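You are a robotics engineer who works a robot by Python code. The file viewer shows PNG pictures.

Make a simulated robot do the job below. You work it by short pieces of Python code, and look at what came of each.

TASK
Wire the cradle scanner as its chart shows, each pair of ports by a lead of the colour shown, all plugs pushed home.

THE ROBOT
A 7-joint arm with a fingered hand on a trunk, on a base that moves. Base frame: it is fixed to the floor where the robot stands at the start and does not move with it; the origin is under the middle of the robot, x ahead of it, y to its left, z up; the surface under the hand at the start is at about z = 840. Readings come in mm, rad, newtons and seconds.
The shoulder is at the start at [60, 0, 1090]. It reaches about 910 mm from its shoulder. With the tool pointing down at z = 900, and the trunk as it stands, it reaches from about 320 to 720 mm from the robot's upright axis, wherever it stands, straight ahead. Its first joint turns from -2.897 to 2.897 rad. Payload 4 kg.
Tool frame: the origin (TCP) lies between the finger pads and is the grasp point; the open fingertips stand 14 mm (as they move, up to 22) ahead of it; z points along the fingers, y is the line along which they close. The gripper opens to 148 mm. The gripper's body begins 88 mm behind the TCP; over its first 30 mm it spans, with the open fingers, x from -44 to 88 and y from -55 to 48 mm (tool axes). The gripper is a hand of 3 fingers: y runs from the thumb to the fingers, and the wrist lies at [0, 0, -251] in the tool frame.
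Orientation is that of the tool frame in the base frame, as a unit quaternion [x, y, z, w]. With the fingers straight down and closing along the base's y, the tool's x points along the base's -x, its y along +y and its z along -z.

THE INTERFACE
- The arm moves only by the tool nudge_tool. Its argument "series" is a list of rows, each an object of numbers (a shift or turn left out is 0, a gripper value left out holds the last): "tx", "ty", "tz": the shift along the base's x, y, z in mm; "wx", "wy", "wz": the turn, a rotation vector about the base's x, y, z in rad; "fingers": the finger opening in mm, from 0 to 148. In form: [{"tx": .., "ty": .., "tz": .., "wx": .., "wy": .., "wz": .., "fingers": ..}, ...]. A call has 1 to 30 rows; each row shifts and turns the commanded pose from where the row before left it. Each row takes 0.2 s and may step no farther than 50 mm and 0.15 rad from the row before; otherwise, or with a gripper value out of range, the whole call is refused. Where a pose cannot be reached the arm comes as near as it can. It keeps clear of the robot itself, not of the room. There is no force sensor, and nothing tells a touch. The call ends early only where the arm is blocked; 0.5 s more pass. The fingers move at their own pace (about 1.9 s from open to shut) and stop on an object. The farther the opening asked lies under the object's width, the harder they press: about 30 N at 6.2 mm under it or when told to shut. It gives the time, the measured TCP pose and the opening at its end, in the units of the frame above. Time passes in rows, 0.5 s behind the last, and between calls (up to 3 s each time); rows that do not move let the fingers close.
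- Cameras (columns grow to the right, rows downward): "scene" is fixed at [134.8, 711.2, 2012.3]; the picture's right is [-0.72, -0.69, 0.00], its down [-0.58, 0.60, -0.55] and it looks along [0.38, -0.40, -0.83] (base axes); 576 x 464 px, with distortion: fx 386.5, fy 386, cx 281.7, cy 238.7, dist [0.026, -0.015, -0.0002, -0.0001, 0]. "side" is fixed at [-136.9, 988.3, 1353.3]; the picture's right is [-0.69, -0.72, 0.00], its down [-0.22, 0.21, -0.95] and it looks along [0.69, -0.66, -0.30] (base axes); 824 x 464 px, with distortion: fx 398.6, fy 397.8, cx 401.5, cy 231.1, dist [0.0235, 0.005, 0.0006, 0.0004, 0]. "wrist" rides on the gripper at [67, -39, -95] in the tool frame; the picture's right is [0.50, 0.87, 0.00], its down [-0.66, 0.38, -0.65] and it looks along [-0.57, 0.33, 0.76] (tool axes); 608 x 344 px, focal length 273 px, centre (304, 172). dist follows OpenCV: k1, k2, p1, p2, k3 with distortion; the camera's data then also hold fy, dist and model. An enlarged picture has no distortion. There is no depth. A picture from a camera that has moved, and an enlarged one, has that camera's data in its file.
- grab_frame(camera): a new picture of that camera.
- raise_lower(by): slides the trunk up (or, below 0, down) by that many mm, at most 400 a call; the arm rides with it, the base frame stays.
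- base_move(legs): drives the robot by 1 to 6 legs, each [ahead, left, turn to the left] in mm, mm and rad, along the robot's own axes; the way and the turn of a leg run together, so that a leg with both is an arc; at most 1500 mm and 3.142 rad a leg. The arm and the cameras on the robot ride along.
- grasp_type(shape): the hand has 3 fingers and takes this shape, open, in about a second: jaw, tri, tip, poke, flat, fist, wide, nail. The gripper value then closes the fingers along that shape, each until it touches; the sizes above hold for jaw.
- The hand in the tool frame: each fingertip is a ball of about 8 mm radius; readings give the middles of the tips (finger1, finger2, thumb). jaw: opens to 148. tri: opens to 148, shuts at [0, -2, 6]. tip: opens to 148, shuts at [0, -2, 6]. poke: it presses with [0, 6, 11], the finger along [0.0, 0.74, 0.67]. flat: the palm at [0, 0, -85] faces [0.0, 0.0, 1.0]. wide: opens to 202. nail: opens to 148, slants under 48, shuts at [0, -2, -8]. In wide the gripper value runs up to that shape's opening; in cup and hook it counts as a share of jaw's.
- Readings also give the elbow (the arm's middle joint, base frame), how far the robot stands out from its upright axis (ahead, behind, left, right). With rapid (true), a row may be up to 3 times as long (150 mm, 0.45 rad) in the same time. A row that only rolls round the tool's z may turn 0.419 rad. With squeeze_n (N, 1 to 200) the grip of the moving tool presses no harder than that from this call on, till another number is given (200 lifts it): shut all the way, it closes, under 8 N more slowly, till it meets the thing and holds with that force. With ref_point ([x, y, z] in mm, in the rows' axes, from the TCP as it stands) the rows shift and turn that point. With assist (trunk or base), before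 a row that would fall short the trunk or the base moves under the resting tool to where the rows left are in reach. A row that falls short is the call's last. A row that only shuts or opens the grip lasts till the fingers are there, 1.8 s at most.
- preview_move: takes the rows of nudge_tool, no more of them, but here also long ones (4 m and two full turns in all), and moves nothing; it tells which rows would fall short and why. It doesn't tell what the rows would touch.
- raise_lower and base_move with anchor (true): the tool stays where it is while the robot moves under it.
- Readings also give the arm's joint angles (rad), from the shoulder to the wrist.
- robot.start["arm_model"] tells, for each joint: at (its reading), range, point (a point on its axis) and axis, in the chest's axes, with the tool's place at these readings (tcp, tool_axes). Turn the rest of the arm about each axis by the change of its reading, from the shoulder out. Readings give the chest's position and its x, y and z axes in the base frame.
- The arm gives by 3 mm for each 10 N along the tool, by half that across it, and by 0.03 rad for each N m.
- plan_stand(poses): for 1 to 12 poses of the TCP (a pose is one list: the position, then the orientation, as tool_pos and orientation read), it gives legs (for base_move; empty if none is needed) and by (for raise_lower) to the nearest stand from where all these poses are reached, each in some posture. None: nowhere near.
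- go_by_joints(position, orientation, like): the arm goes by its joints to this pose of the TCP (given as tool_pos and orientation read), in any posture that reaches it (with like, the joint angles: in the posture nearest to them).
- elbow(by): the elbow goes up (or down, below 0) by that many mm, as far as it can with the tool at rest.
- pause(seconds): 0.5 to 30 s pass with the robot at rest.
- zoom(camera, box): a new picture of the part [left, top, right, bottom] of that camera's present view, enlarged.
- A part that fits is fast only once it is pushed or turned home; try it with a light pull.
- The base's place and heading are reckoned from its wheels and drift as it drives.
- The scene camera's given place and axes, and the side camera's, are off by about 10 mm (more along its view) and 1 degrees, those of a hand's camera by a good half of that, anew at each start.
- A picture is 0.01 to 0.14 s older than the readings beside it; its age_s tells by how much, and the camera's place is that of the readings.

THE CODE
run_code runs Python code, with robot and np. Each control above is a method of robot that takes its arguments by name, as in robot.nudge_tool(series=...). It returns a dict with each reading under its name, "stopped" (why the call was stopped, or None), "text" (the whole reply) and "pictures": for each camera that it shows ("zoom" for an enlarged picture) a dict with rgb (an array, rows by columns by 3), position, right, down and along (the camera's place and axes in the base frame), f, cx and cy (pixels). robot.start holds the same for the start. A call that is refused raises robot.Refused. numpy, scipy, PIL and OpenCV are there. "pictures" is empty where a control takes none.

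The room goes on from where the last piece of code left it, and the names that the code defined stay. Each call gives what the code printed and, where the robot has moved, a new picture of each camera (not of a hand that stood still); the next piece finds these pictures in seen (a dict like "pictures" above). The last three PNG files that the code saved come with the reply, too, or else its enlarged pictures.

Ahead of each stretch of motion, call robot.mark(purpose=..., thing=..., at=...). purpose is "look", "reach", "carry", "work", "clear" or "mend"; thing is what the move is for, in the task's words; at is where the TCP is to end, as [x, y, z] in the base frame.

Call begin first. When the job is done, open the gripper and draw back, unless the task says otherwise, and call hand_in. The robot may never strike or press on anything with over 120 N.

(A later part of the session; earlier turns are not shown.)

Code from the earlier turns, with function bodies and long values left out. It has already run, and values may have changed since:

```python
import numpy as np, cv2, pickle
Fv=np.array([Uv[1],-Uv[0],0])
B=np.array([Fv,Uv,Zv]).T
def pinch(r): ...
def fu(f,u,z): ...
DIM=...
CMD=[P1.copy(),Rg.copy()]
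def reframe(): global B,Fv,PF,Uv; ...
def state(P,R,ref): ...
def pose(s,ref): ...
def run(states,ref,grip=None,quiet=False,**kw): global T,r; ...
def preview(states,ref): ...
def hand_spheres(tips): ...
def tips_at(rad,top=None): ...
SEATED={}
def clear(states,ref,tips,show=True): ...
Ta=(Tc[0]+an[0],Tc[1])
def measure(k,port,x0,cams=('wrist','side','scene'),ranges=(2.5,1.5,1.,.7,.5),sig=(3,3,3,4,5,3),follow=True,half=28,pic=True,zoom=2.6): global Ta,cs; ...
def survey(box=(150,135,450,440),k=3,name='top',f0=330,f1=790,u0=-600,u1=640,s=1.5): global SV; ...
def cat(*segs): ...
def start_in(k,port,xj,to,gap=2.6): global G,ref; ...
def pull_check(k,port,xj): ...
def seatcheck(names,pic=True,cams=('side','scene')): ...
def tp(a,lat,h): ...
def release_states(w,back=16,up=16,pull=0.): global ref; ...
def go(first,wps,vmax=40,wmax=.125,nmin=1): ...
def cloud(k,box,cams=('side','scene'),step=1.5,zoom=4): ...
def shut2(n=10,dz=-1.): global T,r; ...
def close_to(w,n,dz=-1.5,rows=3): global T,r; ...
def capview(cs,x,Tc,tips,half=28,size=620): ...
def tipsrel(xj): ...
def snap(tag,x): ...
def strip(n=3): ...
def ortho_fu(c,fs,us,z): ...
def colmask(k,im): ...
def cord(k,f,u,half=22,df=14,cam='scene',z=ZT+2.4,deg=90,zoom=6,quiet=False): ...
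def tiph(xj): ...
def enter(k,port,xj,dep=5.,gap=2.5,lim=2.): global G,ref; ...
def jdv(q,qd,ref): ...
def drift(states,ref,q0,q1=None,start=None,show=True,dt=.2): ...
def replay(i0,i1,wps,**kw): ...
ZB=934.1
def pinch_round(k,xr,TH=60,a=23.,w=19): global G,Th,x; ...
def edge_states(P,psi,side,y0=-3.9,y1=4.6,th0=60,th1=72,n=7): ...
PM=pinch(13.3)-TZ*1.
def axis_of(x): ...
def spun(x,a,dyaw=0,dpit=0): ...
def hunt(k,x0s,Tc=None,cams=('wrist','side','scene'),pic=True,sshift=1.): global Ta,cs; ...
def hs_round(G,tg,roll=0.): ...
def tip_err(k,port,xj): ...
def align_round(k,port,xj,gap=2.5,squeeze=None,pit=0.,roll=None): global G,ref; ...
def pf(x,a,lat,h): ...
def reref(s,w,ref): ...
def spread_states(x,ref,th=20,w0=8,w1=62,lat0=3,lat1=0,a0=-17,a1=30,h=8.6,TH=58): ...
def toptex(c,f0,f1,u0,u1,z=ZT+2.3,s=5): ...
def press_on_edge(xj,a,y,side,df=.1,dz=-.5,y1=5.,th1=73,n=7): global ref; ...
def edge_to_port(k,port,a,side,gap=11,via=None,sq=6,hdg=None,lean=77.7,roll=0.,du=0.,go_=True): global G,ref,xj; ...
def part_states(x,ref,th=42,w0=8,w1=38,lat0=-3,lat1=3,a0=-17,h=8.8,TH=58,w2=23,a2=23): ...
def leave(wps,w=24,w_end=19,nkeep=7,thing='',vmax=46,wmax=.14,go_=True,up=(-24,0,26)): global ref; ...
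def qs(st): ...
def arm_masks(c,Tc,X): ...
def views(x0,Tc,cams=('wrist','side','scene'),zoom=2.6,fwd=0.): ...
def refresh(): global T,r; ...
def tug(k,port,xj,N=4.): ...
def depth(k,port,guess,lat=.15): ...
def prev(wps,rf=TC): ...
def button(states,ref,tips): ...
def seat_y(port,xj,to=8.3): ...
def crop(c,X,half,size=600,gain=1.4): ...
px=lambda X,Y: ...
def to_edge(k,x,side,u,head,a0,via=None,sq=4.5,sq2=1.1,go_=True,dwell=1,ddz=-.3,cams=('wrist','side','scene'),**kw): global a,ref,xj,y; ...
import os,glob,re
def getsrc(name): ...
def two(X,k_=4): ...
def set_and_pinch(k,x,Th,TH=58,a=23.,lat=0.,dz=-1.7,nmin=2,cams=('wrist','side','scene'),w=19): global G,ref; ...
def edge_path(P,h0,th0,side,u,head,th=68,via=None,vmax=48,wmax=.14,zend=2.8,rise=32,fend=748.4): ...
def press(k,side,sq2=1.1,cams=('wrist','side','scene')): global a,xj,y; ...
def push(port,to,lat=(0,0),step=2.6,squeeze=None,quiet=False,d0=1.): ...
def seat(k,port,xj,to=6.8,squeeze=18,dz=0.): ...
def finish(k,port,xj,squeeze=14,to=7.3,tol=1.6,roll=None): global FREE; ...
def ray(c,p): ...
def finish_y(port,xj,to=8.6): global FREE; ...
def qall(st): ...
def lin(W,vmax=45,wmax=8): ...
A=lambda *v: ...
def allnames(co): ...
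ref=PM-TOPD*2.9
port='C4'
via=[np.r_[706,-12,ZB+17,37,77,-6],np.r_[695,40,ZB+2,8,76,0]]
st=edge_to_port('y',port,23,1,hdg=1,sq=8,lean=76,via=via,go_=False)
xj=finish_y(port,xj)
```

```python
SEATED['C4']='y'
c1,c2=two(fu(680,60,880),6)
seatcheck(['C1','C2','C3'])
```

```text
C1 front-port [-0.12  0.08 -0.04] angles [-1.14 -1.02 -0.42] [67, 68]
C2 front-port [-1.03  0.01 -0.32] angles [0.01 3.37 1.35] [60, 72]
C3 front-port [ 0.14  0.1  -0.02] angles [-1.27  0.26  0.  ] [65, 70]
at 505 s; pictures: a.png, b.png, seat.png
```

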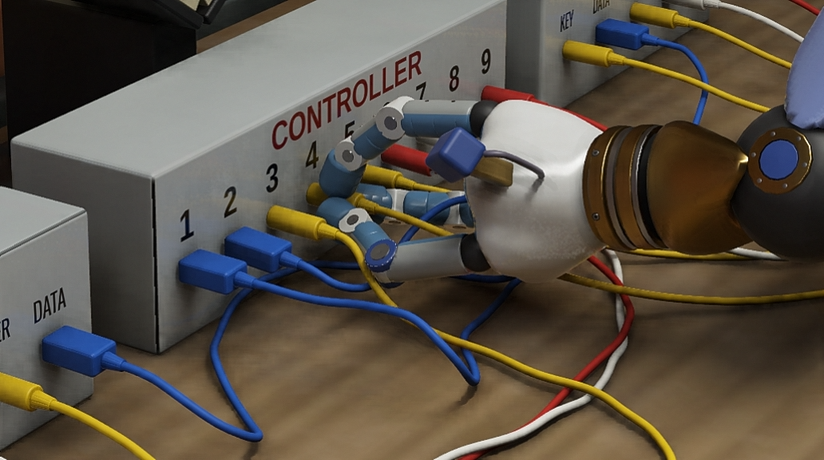

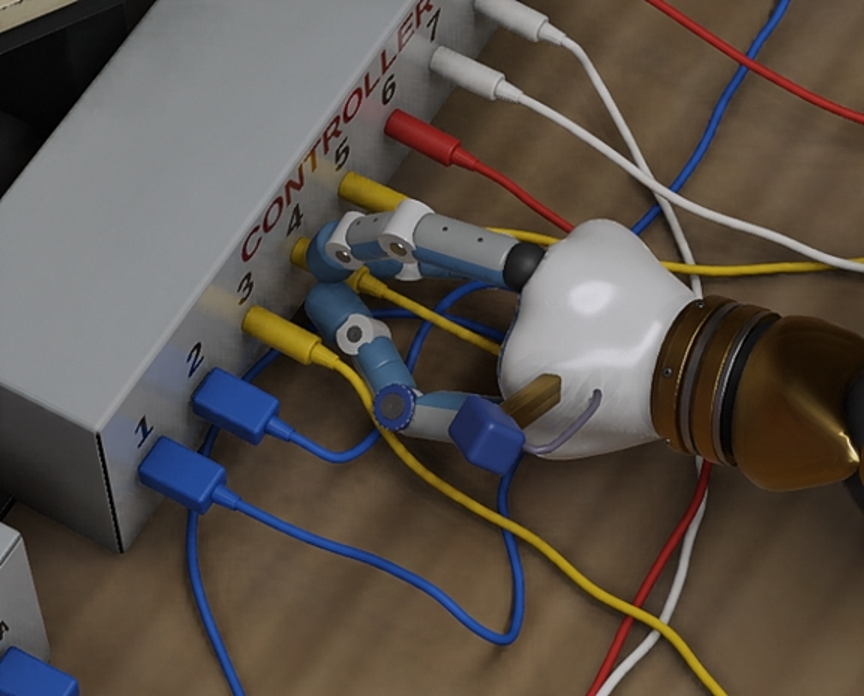

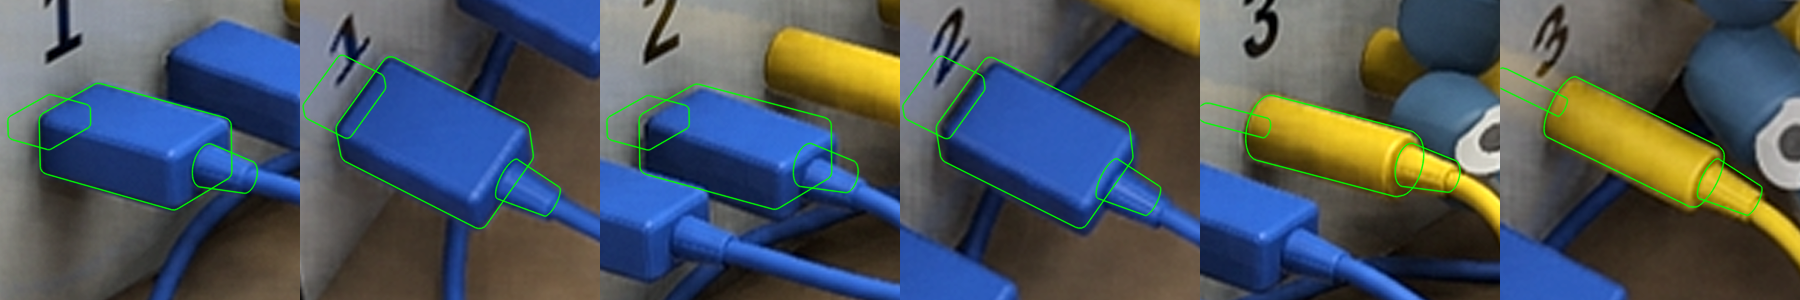

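```python
print(DIM['b'], PM, pinch(8+15.5/2), tips_at(15.5), tips_at(11))
ref=PM; s=state(*CMD,ref); print(s)
hov=np.r_[705.,119.3,879.3,0,57,0]
wps=[s+[-20,0,10,0,-3,0],np.r_[690,56,925,1.5,65,0],np.r_[696,108,924,0,58,0],hov+[-2,0,16,0,0,0],hov]
st=go([s,s],wps,vmax=30,wmax=.12)
print(np.array(st)); qs(st); clear(st[2:],ref,tips_at(15.5)); clear([hov+[7,0,0,0,0,0]],ref,tips_at(11))
S_=hand_spheres(tips_at(11)); p_,R_=pose(hov+[6,0,0,0,0,0],ref)
for s_ in S_: 
    X_=B.T@(R_@s_[0]+p_)
    if X_[2]<912: print(s_[2],X_.round(1),s_[1])
```

```text
{'W': 17.65, 'H': 11.6, 'L': 29.8, 'wp': 12.55, 'hp': 4.55, 'Lp': 8.6} [-5.76 -3.33  5.  ] [-6.82 -3.94  6.  ] [[np.float64(13.4233937586588), np.float64(7.749999999999999), 6], [np.float64(-13.4233937586588), np.float64(7.749999999999999), 6], [np.float64(9.491012693391988e-16), np.float64(-15.5), 6]] [[np.float64(9.526279441628827), np.float64(5.499999999999999), 6], [np.float64(-9.526279441628827), np.float64(5.499999999999999), 6], [np.float64(6.735557395310443e-16), np.float64(-11.0), 6]]
[723.22  48.92 874.94   2.44  76.43   0.  ]
[[723.22  48.92 874.94   2.44  76.43   0.  ]
 [723.22  48.92 874.94   2.44  76.43   0.  ]
 [715.96  48.92 876.91   2.44  75.68   0.  ]
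 [701.49  48.99 887.47   2.43  72.84   0.  ]
 [692.94  51.68 912.43   2.    68.51   0.  ]
 [690.54  64.45 924.95   1.11  62.94   0.  ]
 [693.17  90.83 924.59   0.32  59.67   0.  ]
 [698.44 113.71 917.76   0.    57.48   0.  ]
 [702.74 119.25 896.87   0.    57.     0.  ]
 [704.59 119.3  883.71   0.    57.     0.  ]
 [705.   119.3  879.3    0.    57.     0.  ]]
[[ 2.44 76.43  0.52  1.13  0.68  2.13 -0.26 -1.12  0.44  0.  ]
 [ 2.44 76.43  0.52  1.13  0.68  2.13 -0.26 -1.12  0.44  0.  ]
 [ 2.44 75.68  0.53  1.12  0.69  2.16 -0.24 -1.12  0.43  0.  ]
 [ 2.43 72.84  0.55  1.04  0.71  2.22 -0.18 -1.08  0.43  0.  ]
 [ 2.   68.51  0.57  0.9   0.76  2.27 -0.05 -0.96  0.44  0.  ]
 [ 1.11 62.94  0.52  0.79  0.79  2.27  0.14 -0.83  0.41  0.  ]
 [ 0.32 59.67  0.43  0.75  0.78  2.24  0.3  -0.79  0.37  0.  ]
 [ 0.   57.48  0.34  0.75  0.77  2.2   0.42 -0.77  0.33  0.  ]
 [ 0.   57.    0.3   0.82  0.74  2.17  0.4  -0.8   0.32  0.  ]
 [ 0.   57.    0.3   0.86  0.73  2.16  0.38 -0.83  0.32  0.  ]
 [ 0.   57.    0.29  0.87  0.73  2.16  0.37 -0.83  0.32  0.  ]]
 [ 0.   57.    0.29  0.87  0.73  2.16  0.37 -0.83  0.32  0.  ]]
clearance {'box1': (18.7, 'tip0', 0), 'C5': (6.3, 'dist1', 0), 'C3': (7.0, 'tip2', 0), 'C4': (-2.2, 'tip1', 0), 'C1': (10.9, 'tip2', 8), 'C2': (4.3, 'tip0', 8)}
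clearance {'box1': (18.2, 'dist0', 0), 'C1': (9.7, 'tip2', 0), 'C2': (-2.3, 'tip1', 0), 'C3': (10.7, 'dist1', 0)}
tip0 [721.5 119.3 893.6] 8.0
dist0 [721.5 119.3 904.3] 8.3
tip1 [712.5 109.8 879.7] 8.0
dist1 [705.1 101.9 879.1] 8.3
dist1 [697.8  94.1 878.5] 8.3
fing1 [686.5  88.5 882. ] 10.0
fing1 [675.1  83.  885.5] 10.0
fing1 [663.4  77.2 889.2] 10.0
fing1 [651.9  80.8 899.1] 10.0
fing1 [640.4  84.4 909.1] 10.0
tip2 [712.5 128.8 879.7] 8.0
dist2 [703.5 134.5 881.6] 8.3
dist2 [694.6 140.1 883.6] 8.3
fing2 [684.2 147.6 885.2] 10.0
fing2 [673.8 155.  886.8] 10.0
fing2 [663.  162.7 888.5] 10.0
fing2 [651.6 158.6 898.7] 10.0
fing2 [640.2 154.6 908.9] 10.0
at 505 s; pictures: none, as the robot has not moved
```

```python
hov=np.r_[703.5,119.2,879.0,0,56,0]
wps=[s+[-20,0,10,0,-3,0],np.r_[689,56,926,1.5,65,0],np.r_[695,108,925,0,57,0],hov+[-2,0,16,0,0,0],hov]
st=go([s,s],wps,vmax=30,wmax=.12)
robot.mark(purpose='clear',thing='yellow plug in CONTROLLER 4',at=list(pose(st[4],ref)[0]))
robot.mark(purpose='mend',thing='blue plug in CONTROLLER 2, which has worked 1 mm out',at=list(pose(st[-1],ref)[0]))
run(st,ref,grip=16)
port='C2'; k='b'
xj=measure('b','C2',np.r_[PF['C2']+[-1,0,-.3],0,3.4,1.3],follow=False,sig=(1,.5,.5,2,2,2),ranges=(1.5,1.,.7,.5),half=36); tipsrel(xj)
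c1,c2=two(fu(690,100,880),6)
```

```text
t 508.5 cmd [703.5 119.2 879.   -0.   56.    0. ] meas-cmd [ 3.56 -1.7   0.89 -0.08  0.18 -0.26] w 15.8 tips [[14.8, 8.2, 5.9], [-13.1, 9.1, 6.3], [0.2, -15.6, 6.3]] q [ 0.28  0.86  0.72  2.14  0.4  -0.8   0.31] trunk 65.0
anchor [-0.07 -0.47  1.  ] sd [0.3  0.19 0.21] corr 1.00 1278
fit [748.23 118.42 878.64   0.14   3.99   1.24] sd [0.21 0.24 0.25 0.67 0.8  1.27] handshift [-0.07 -0.2   0.19] {} [31, 42, 52] rms 0.24 ports []
front-port [-0.94 -0.12 -0.44] tip-port [ 7.64 -0.1   0.16] hand-cmd [ 3.4  -0.67  1.19]
tips in plug frame [[-25.9, 0.5, 22.5], [-40.2, -14.3, 3.6], [-40.6, 13.8, 2.8]]
at 509 s; pictures: scene, wrist, side, o.png, a.png, b.png
```

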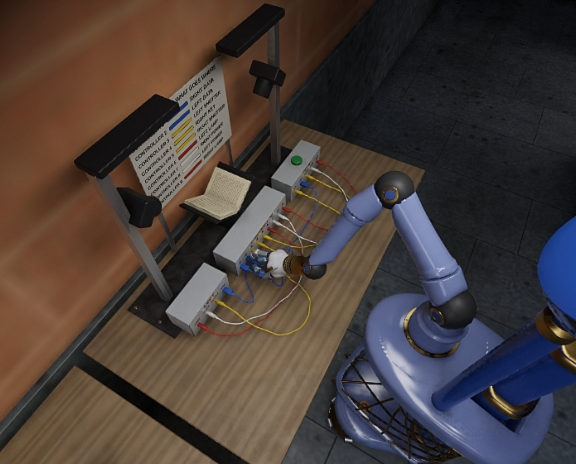

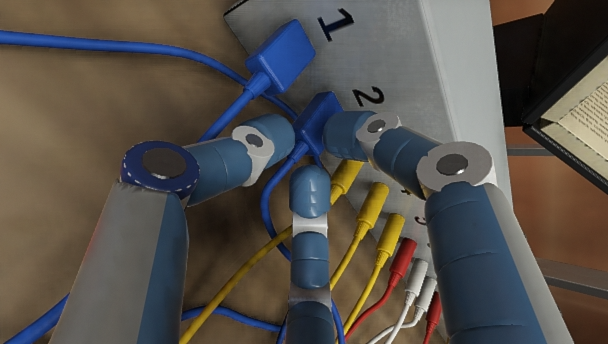

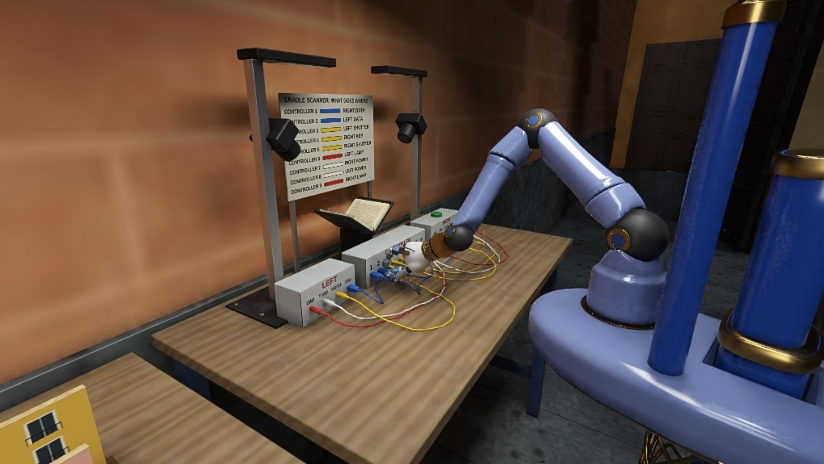

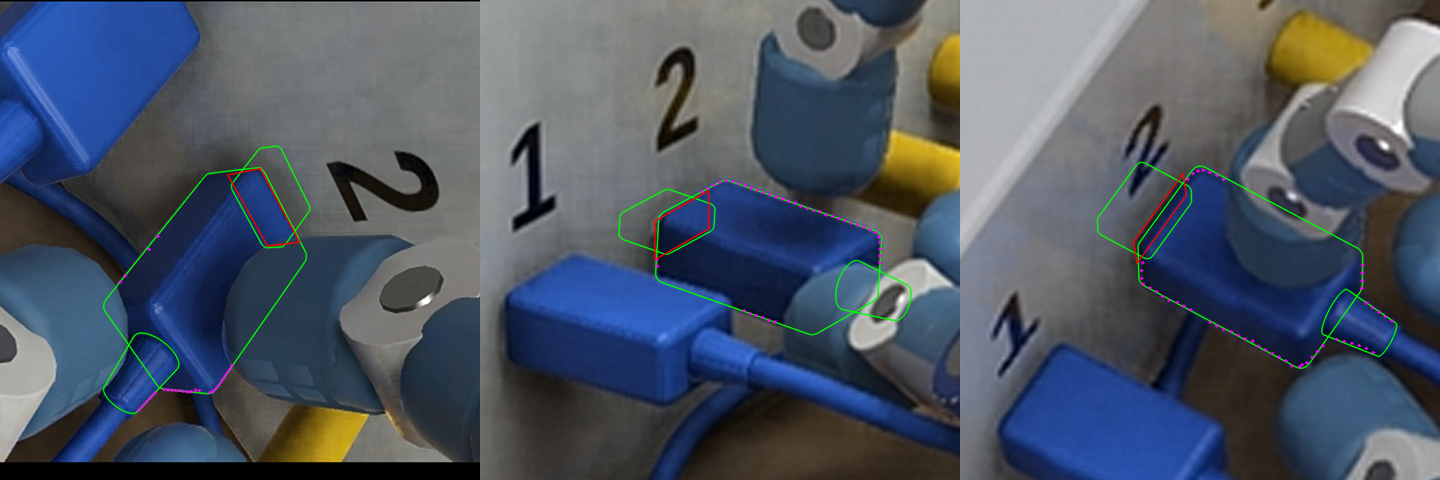

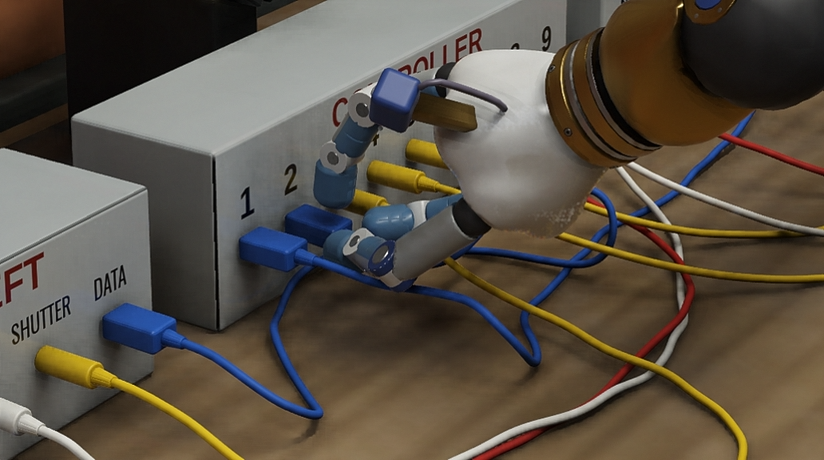

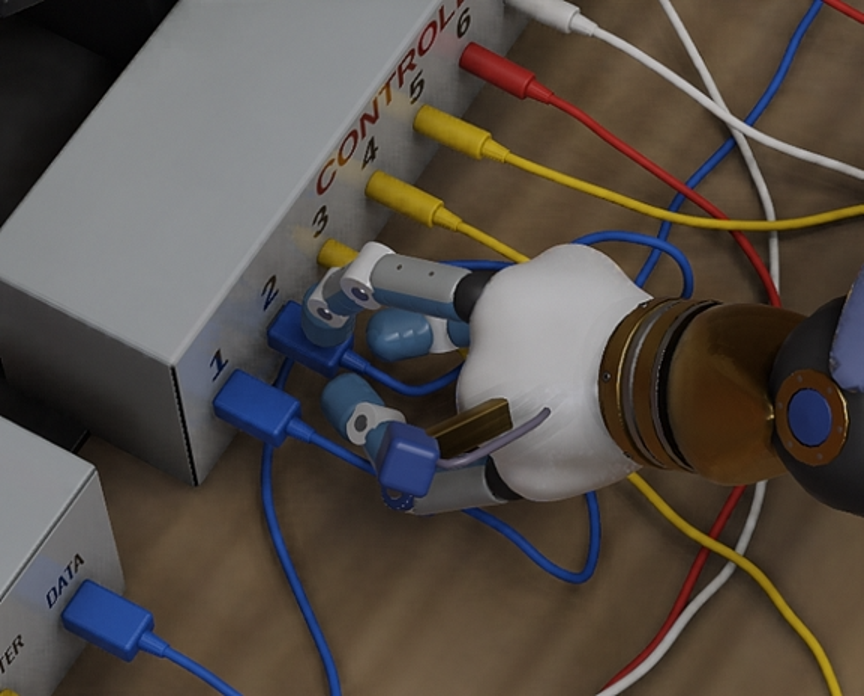

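```python
s=state(*CMD,ref); FREE=(Ta[0]-CMD[0])@Fv
st=[s+[d_,.2,.2,0,0,0] for d_ in (.3,1.,2.6,5,7.4,9.6,11.4)]
robot.mark(purpose='work',thing='blue plug, pressed home in CONTROLLER 2',at=list(pose(st[-1],ref)[0]))
run(st,ref,grip=10.5,squeeze_n=18)
xj=measure('b','C2',np.r_[PF['C2']+[-.3,0,-.1],0,1.5,.6],follow=False,sig=(1,.5,.5,2,2,2),ranges=(1.5,1.,.7,.5),half=36); tipsrel(xj); print('N',(FREE-(Ta[0]-CMD[0])@Fv)/.3)
os.replace('o.png','o1.png'); seatcheck(['C1','C2'])
```

```text
t 510.8 cmd [714.9 119.4 879.2  -0.   56.    0. ] meas-cmd [-3.63 -0.45  1.39 -0.08 -0.18 -0.18] w 10.8 tips [[10.9, 5.7, 5.8], [-13.1, 5.9, 6.4], [0.4, -14.2, 6.2]] q [ 0.27  0.87  0.71  2.11  0.42 -0.78  0.3 ] trunk 65.0
anchor [1.39 0.76 1.  ] sd [0.28 0.19 0.21] corr 1.00 928
fit [748.05 118.68 878.43  -1.58   3.63   1.  ] sd [0.33 0.27 0.34 1.14 1.56 1.76] handshift [-0.12 -0.24  0.07] {} [15, 12, 24] rms 0.42 ports []
front-port [-1.12  0.13 -0.65] tip-port [ 7.46 -0.1  -0.11] hand-cmd [-2.33  0.52  1.08]
tips in plug frame [[-23.1, 1.1, 18.6], [-35.0, -11.4, 1.9], [-34.8, 12.7, 3.3]]
N 19.102556700118456
C1 front-port [-0.12  0.05 -0.07] angles [-1.29 -1.07 -0.54] [63, 69]
C2 front-port [-1.03  0.13 -0.39] angles [-0.86  6.37  0.92] [23, 32]
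at 511 s; pictures: scene, wrist, side, o1.png, seat.png
```

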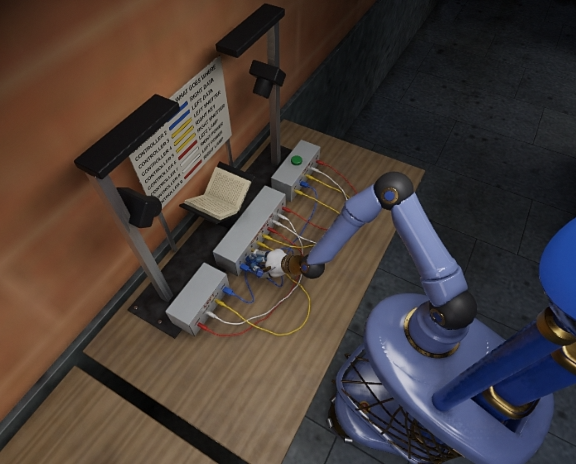

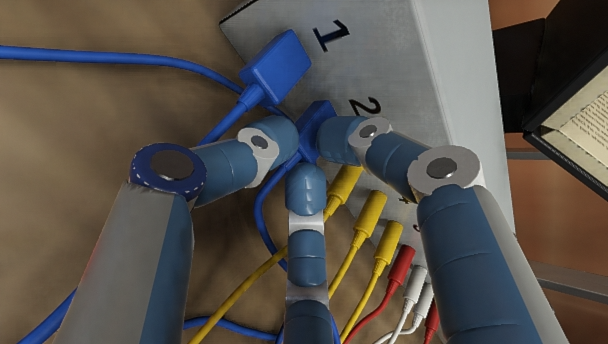

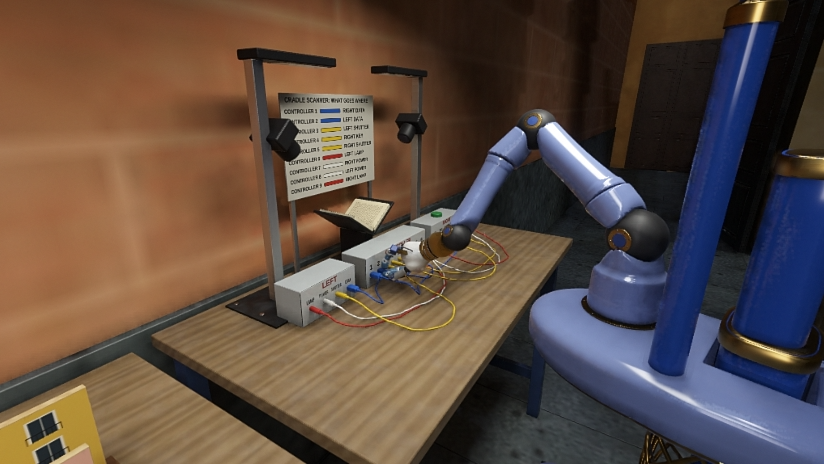

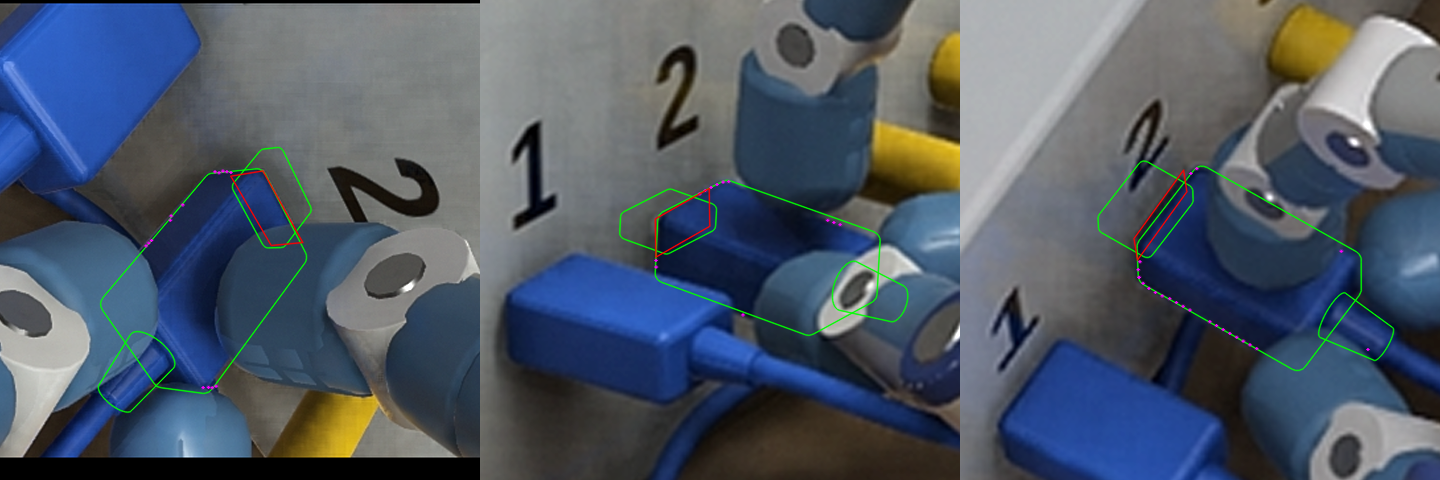

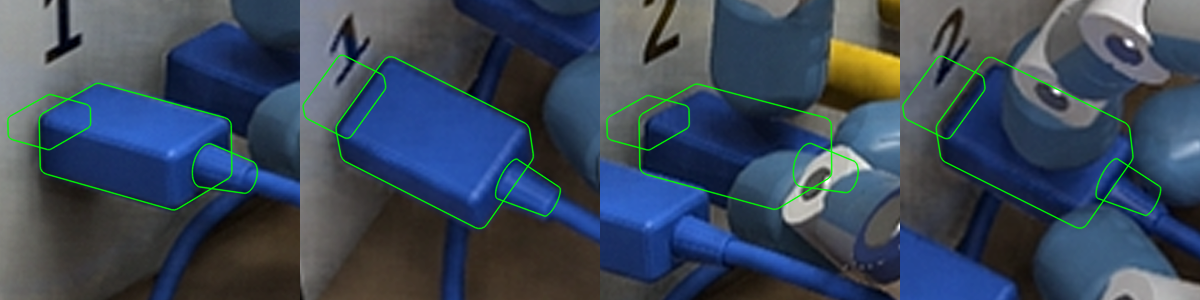

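```python
s=state(*CMD,ref)
st=[s+[d_,0,z_,0,0,0] for d_,z_ in ((.2,1.2),(.8,2.4),(1.8,3.3))]
robot.mark(purpose='work',thing='blue plug, levelled and pressed home in CONTROLLER 2',at=list(pose(st[-1],ref)[0]))
run(st,ref)
xj=measure('b','C2',np.r_[PF['C2']+[-.5,0,-.1],0,1.5,.6],follow=False,sig=(1,.5,.5,3,3,2),ranges=(1.5,1.,.7,.5),half=36); tipsrel(xj); print('N',(FREE-(Ta[0]-CMD[0])@Fv)/.3)
os.replace('o.png','o1.png'); seatcheck(['C1','C2'])
```

```text
t 511.8 cmd [716.7 119.4 882.5  -0.   56.    0. ] meas-cmd [-2.57 -0.03  0.69 -0.13 -0.33 -0.17] w 11.5 tips [[10.9, 5.7, 5.8], [-13.6, 6.0, 5.4], [0.4, -14.2, 6.2]] q [ 0.27  0.85  0.71  2.11  0.43 -0.77  0.29] trunk 65.0
anchor [-0.23  0.36  0.89] sd [0.28 0.19 0.23] corr 0.99 865
fit [749.14 118.6  878.89   0.04   1.67   1.48] sd [0.31 0.23 0.29 0.82 1.09 1.62] handshift [-0.2  -0.15  0.01] {} [47, 24, 22] rms 0.22 ports []
front-port [-0.03  0.05 -0.19] tip-port [8.57 0.06 0.06] hand-cmd [-2.96  0.21  0.9 ]
tips in plug frame [[-23.5, 1.5, 20.4], [-36.3, -11.0, 3.6], [-34.4, 13.5, 4.7]]
N 21.183280862711893
C1 front-port [-0.11  0.08 -0.03] angles [-1.19 -0.93 -0.44] [64, 68]
C2 front-port [-0.13  0.07 -0.2 ] angles [0.09 1.46 0.6 ] [24, 25]
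at 512 s; pictures: scene, wrist, side, o1.png, seat.png
```

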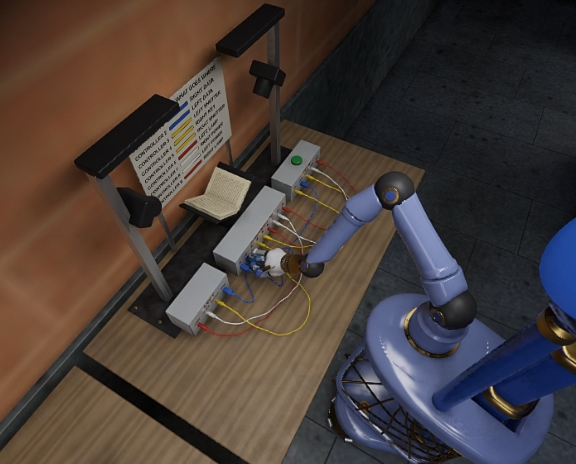

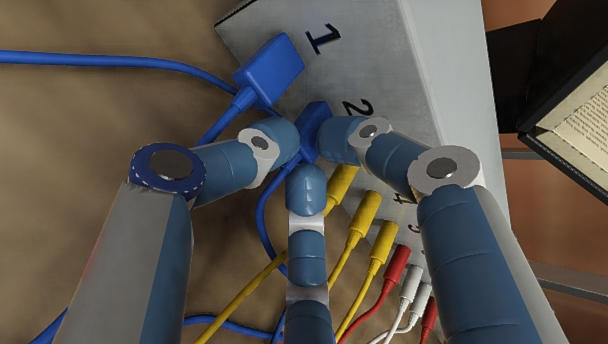

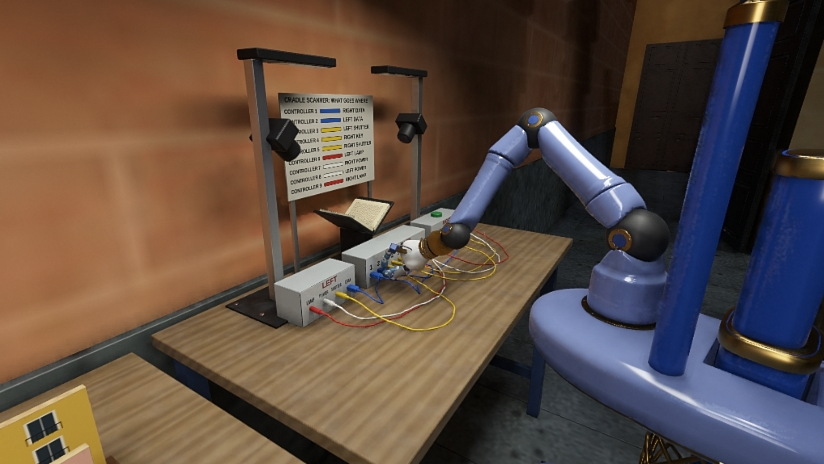

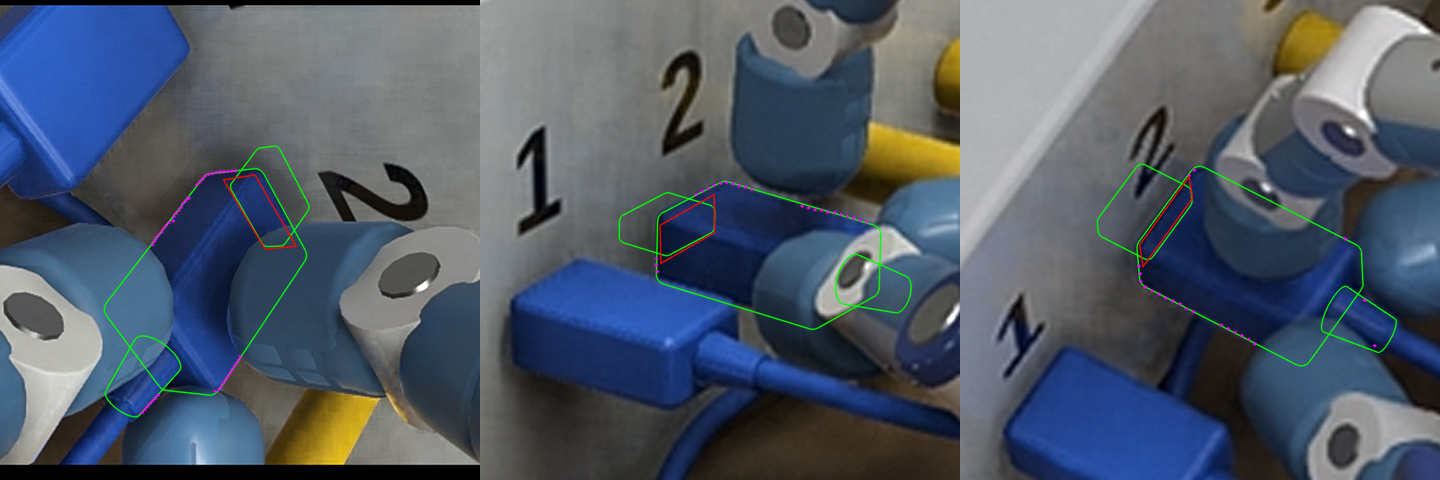

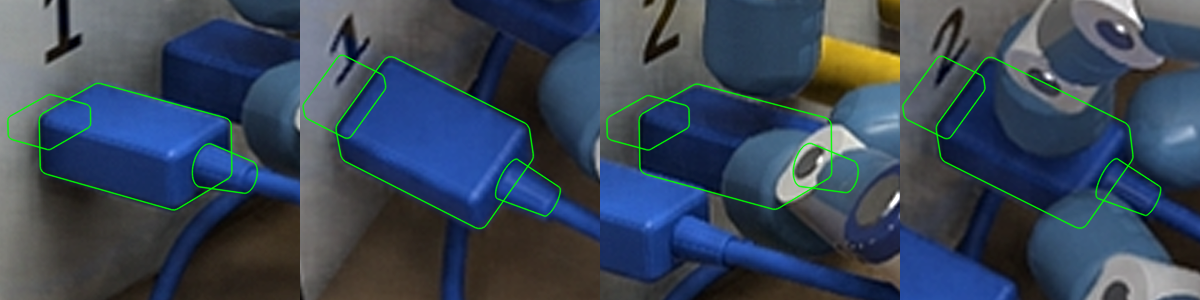

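```python
s=state(*CMD,ref)
first=[s+[-3.5,0,.3,0,0,0],s+[-8,0,.6,0,0,0],s+[-12,0,2.5,0,0,0]]
st=go(first,[s+[-22,0,30,0,-1,0],np.r_[600,120,1060,0,50,0]],vmax=40,wmax=.12)
grip=lambda i,n: 10.5 if i<2 else (16 if i<6 else 70)
print(np.array(st)); qs(st); clear(st[2:6],ref,tips_at(16)); clear(st[6:],ref,tips_at(45)); preview(st,ref)
```

```text
[[ 713.2   119.4   882.8     0.     56.      0.  ]
 [ 708.7   119.4   883.1     0.     56.      0.  ]
 [ 704.7   119.4   885.      0.     56.      0.  ]
 [ 701.55  119.4   895.02    0.     55.63    0.  ]
 [ 692.    119.4   918.67    0.     54.78    0.  ]
 [ 674.74  119.47  952.      0.     53.62    0.  ]
 [ 654.96  119.59  983.9     0.     52.53    0.  ]
 [ 633.66  119.74 1014.83    0.     51.49    0.  ]
 [ 615.15  119.88 1040.07    0.     50.66    0.  ]
 [ 603.81  119.97 1055.04    0.     50.16    0.  ]
 [ 600.    120.   1060.      0.     50.      0.  ]]
[[ 0.   56.    0.28  0.86  0.72  2.12  0.41 -0.78  0.31  0.  ]
 [ 0.   56.    0.28  0.85  0.72  2.14  0.4  -0.79  0.31  0.  ]
 [ 0.   56.    0.29  0.84  0.73  2.15  0.41 -0.8   0.32  0.  ]
 [ 0.   55.63  0.29  0.81  0.74  2.17  0.43 -0.77  0.31  0.  ]
 [ 0.   54.78  0.31  0.71  0.76  2.2   0.49 -0.71  0.3   0.  ]
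 [ 0.   53.62  0.35  0.57  0.79  2.25  0.58 -0.61  0.3   0.  ]
 [ 0.   52.53  0.39  0.41  0.83  2.3   0.67 -0.5   0.29  0.  ]
 [ 0.   51.49  0.44  0.24  0.85  2.33  0.74 -0.36  0.3   0.  ]
 [ 0.   50.66  0.48  0.09  0.86  2.35  0.79 -0.22  0.31  0.  ]
 [ 0.   50.16  0.5  -0.01  0.86  2.36  0.79 -0.12  0.34  0.  ]
 [ 0.   50.    0.51 -0.04  0.85  2.36  0.78 -0.09  0.36  0.  ]]
 [ 0.   50.    0.51 -0.04  0.85  2.36  0.78 -0.09  0.36  0.  ]]
clearance {'C1': (10.9, 'tip2', 0), 'C2': (6.9, 'tip1', 0), 'C3': (14.6, 'tip1', 0)}
clearance {}
11 rows; every row is in reach
fingertips at the last pose, as now bent (base frame): [[570.0, 262.0, 1075.0], [559.0, 247.0, 1059.0], [555.0, 270.0, 1060.0]]
at 512 s; pictures: scene, wrist, side
```

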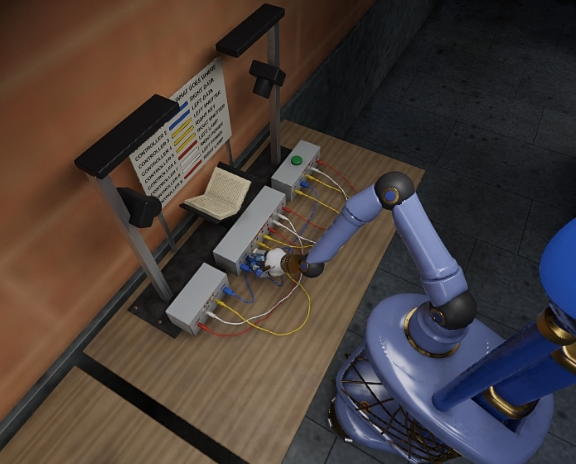

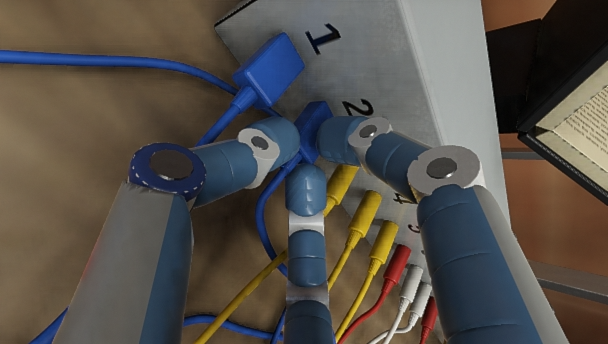

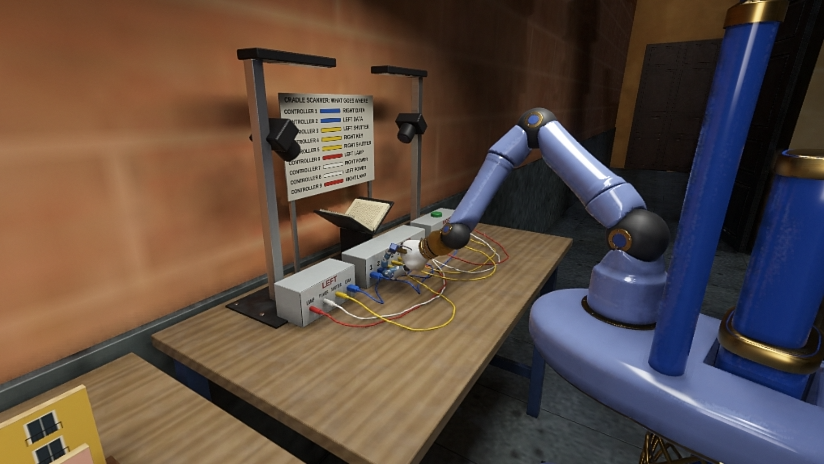

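```python
st=go(first,[s+[-22,0,30,0,0,0],np.r_[605,120,1045,0,58,0]],vmax=40,wmax=.12)
robot.mark(purpose='clear',thing='wired cradle scanner',at=list(pose(st[-1],ref)[0]))
run(st,ref,grip=grip)
seatcheck(['C1','C2','C3','C4','C5','C6','C7','C8','C9']); os.replace('seat.png','seat1.png')
seatcheck(['LLAMP','LPOWER','LSHUT','LDATA','RKEY','RDATA','RSHUT','RPOWER','RLAMP'])
survey()
```

```text
t 514.3 cmd [ 605.  120. 1045.    0.   58.    0.] meas-cmd [ 2.53 -0.45  1.51  0.15 -0.14 -0.01] w 69.5 tips [[36.7, 22.5, 6.5], [-37.2, 21.0, 6.4], [-0.2, -43.5, 7.0]] q [ 0.67  0.08  1.06  2.46  0.43 -0.4   0.66] trunk 65.0
C1 front-port [-0.08  0.06 -0.07] angles [-1.11 -0.94 -0.42] [68, 68]
C2 front-port [ 0.11  0.04 -0.02] angles [-0.56 -1.45  2.36] [64, 70]
C3 front-port [ 0.2  -0.08  0.02] angles [0.99 1.19 0.  ] [77, 71]
C4 front-port [ 0.39 -0.01  0.12] angles [-0.29 -0.12  0.  ] [74, 70]
C5 front-port [ 0.24 -0.24  0.09] angles [1.68 0.45 0.  ] [73, 55]
C6 front-port [-0.11  0.09 -0.16] angles [-0.95  3.    0.  ] [70, 45]
C7 front-port [ 0.18 -0.01  0.04] angles [ 0.21  0.31 -0.  ] [62, 65]
C8 front-port [-0.18  0.07 -0.2 ] angles [-0.55  2.86 -0.  ] [61, 63]
C9 front-port [ 0.03 -0.12  0.17] angles [ 0.17 -0.43  0.  ] [67, 65]
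LLAMP front-port [ 0.1  -0.01 -0.11] angles [-0.46  1.68 -0.  ] [87, 79]
LPOWER front-port [-0.36  0.06  0.03] angles [-1.19  1.8   0.  ] [75, 77]
LSHUT front-port [0.2  0.07 0.07] angles [-0.69  0.08 -0.  ] [83, 77]
LDATA front-port [-0.3  -0.43 -0.02] angles [0.7  1.3  0.45] [85, 80]
RKEY front-port [ 0.08 -0.18 -0.04] angles [0.31 0.26 0.  ] [66, 64]
RDATA front-port [ 0.1  -0.17 -0.07] angles [-0.79 -0.11  0.22] [63, 68]
RSHUT front-port [ 0.4  -0.15 -0.15] angles [0.53 1.4  0.  ] [64, 63]
RPOWER front-port [ 0.04  0.04 -0.14] angles [-1.09  0.89 -0.  ] [55, 60]
RLAMP front-port [ 0.06 -0.15  0.01] angles [ 0.39 -0.05 -0.  ] [58, 59]
at 514 s; pictures: scene, wrist, side, seat1.png, seat.png, top.png
```

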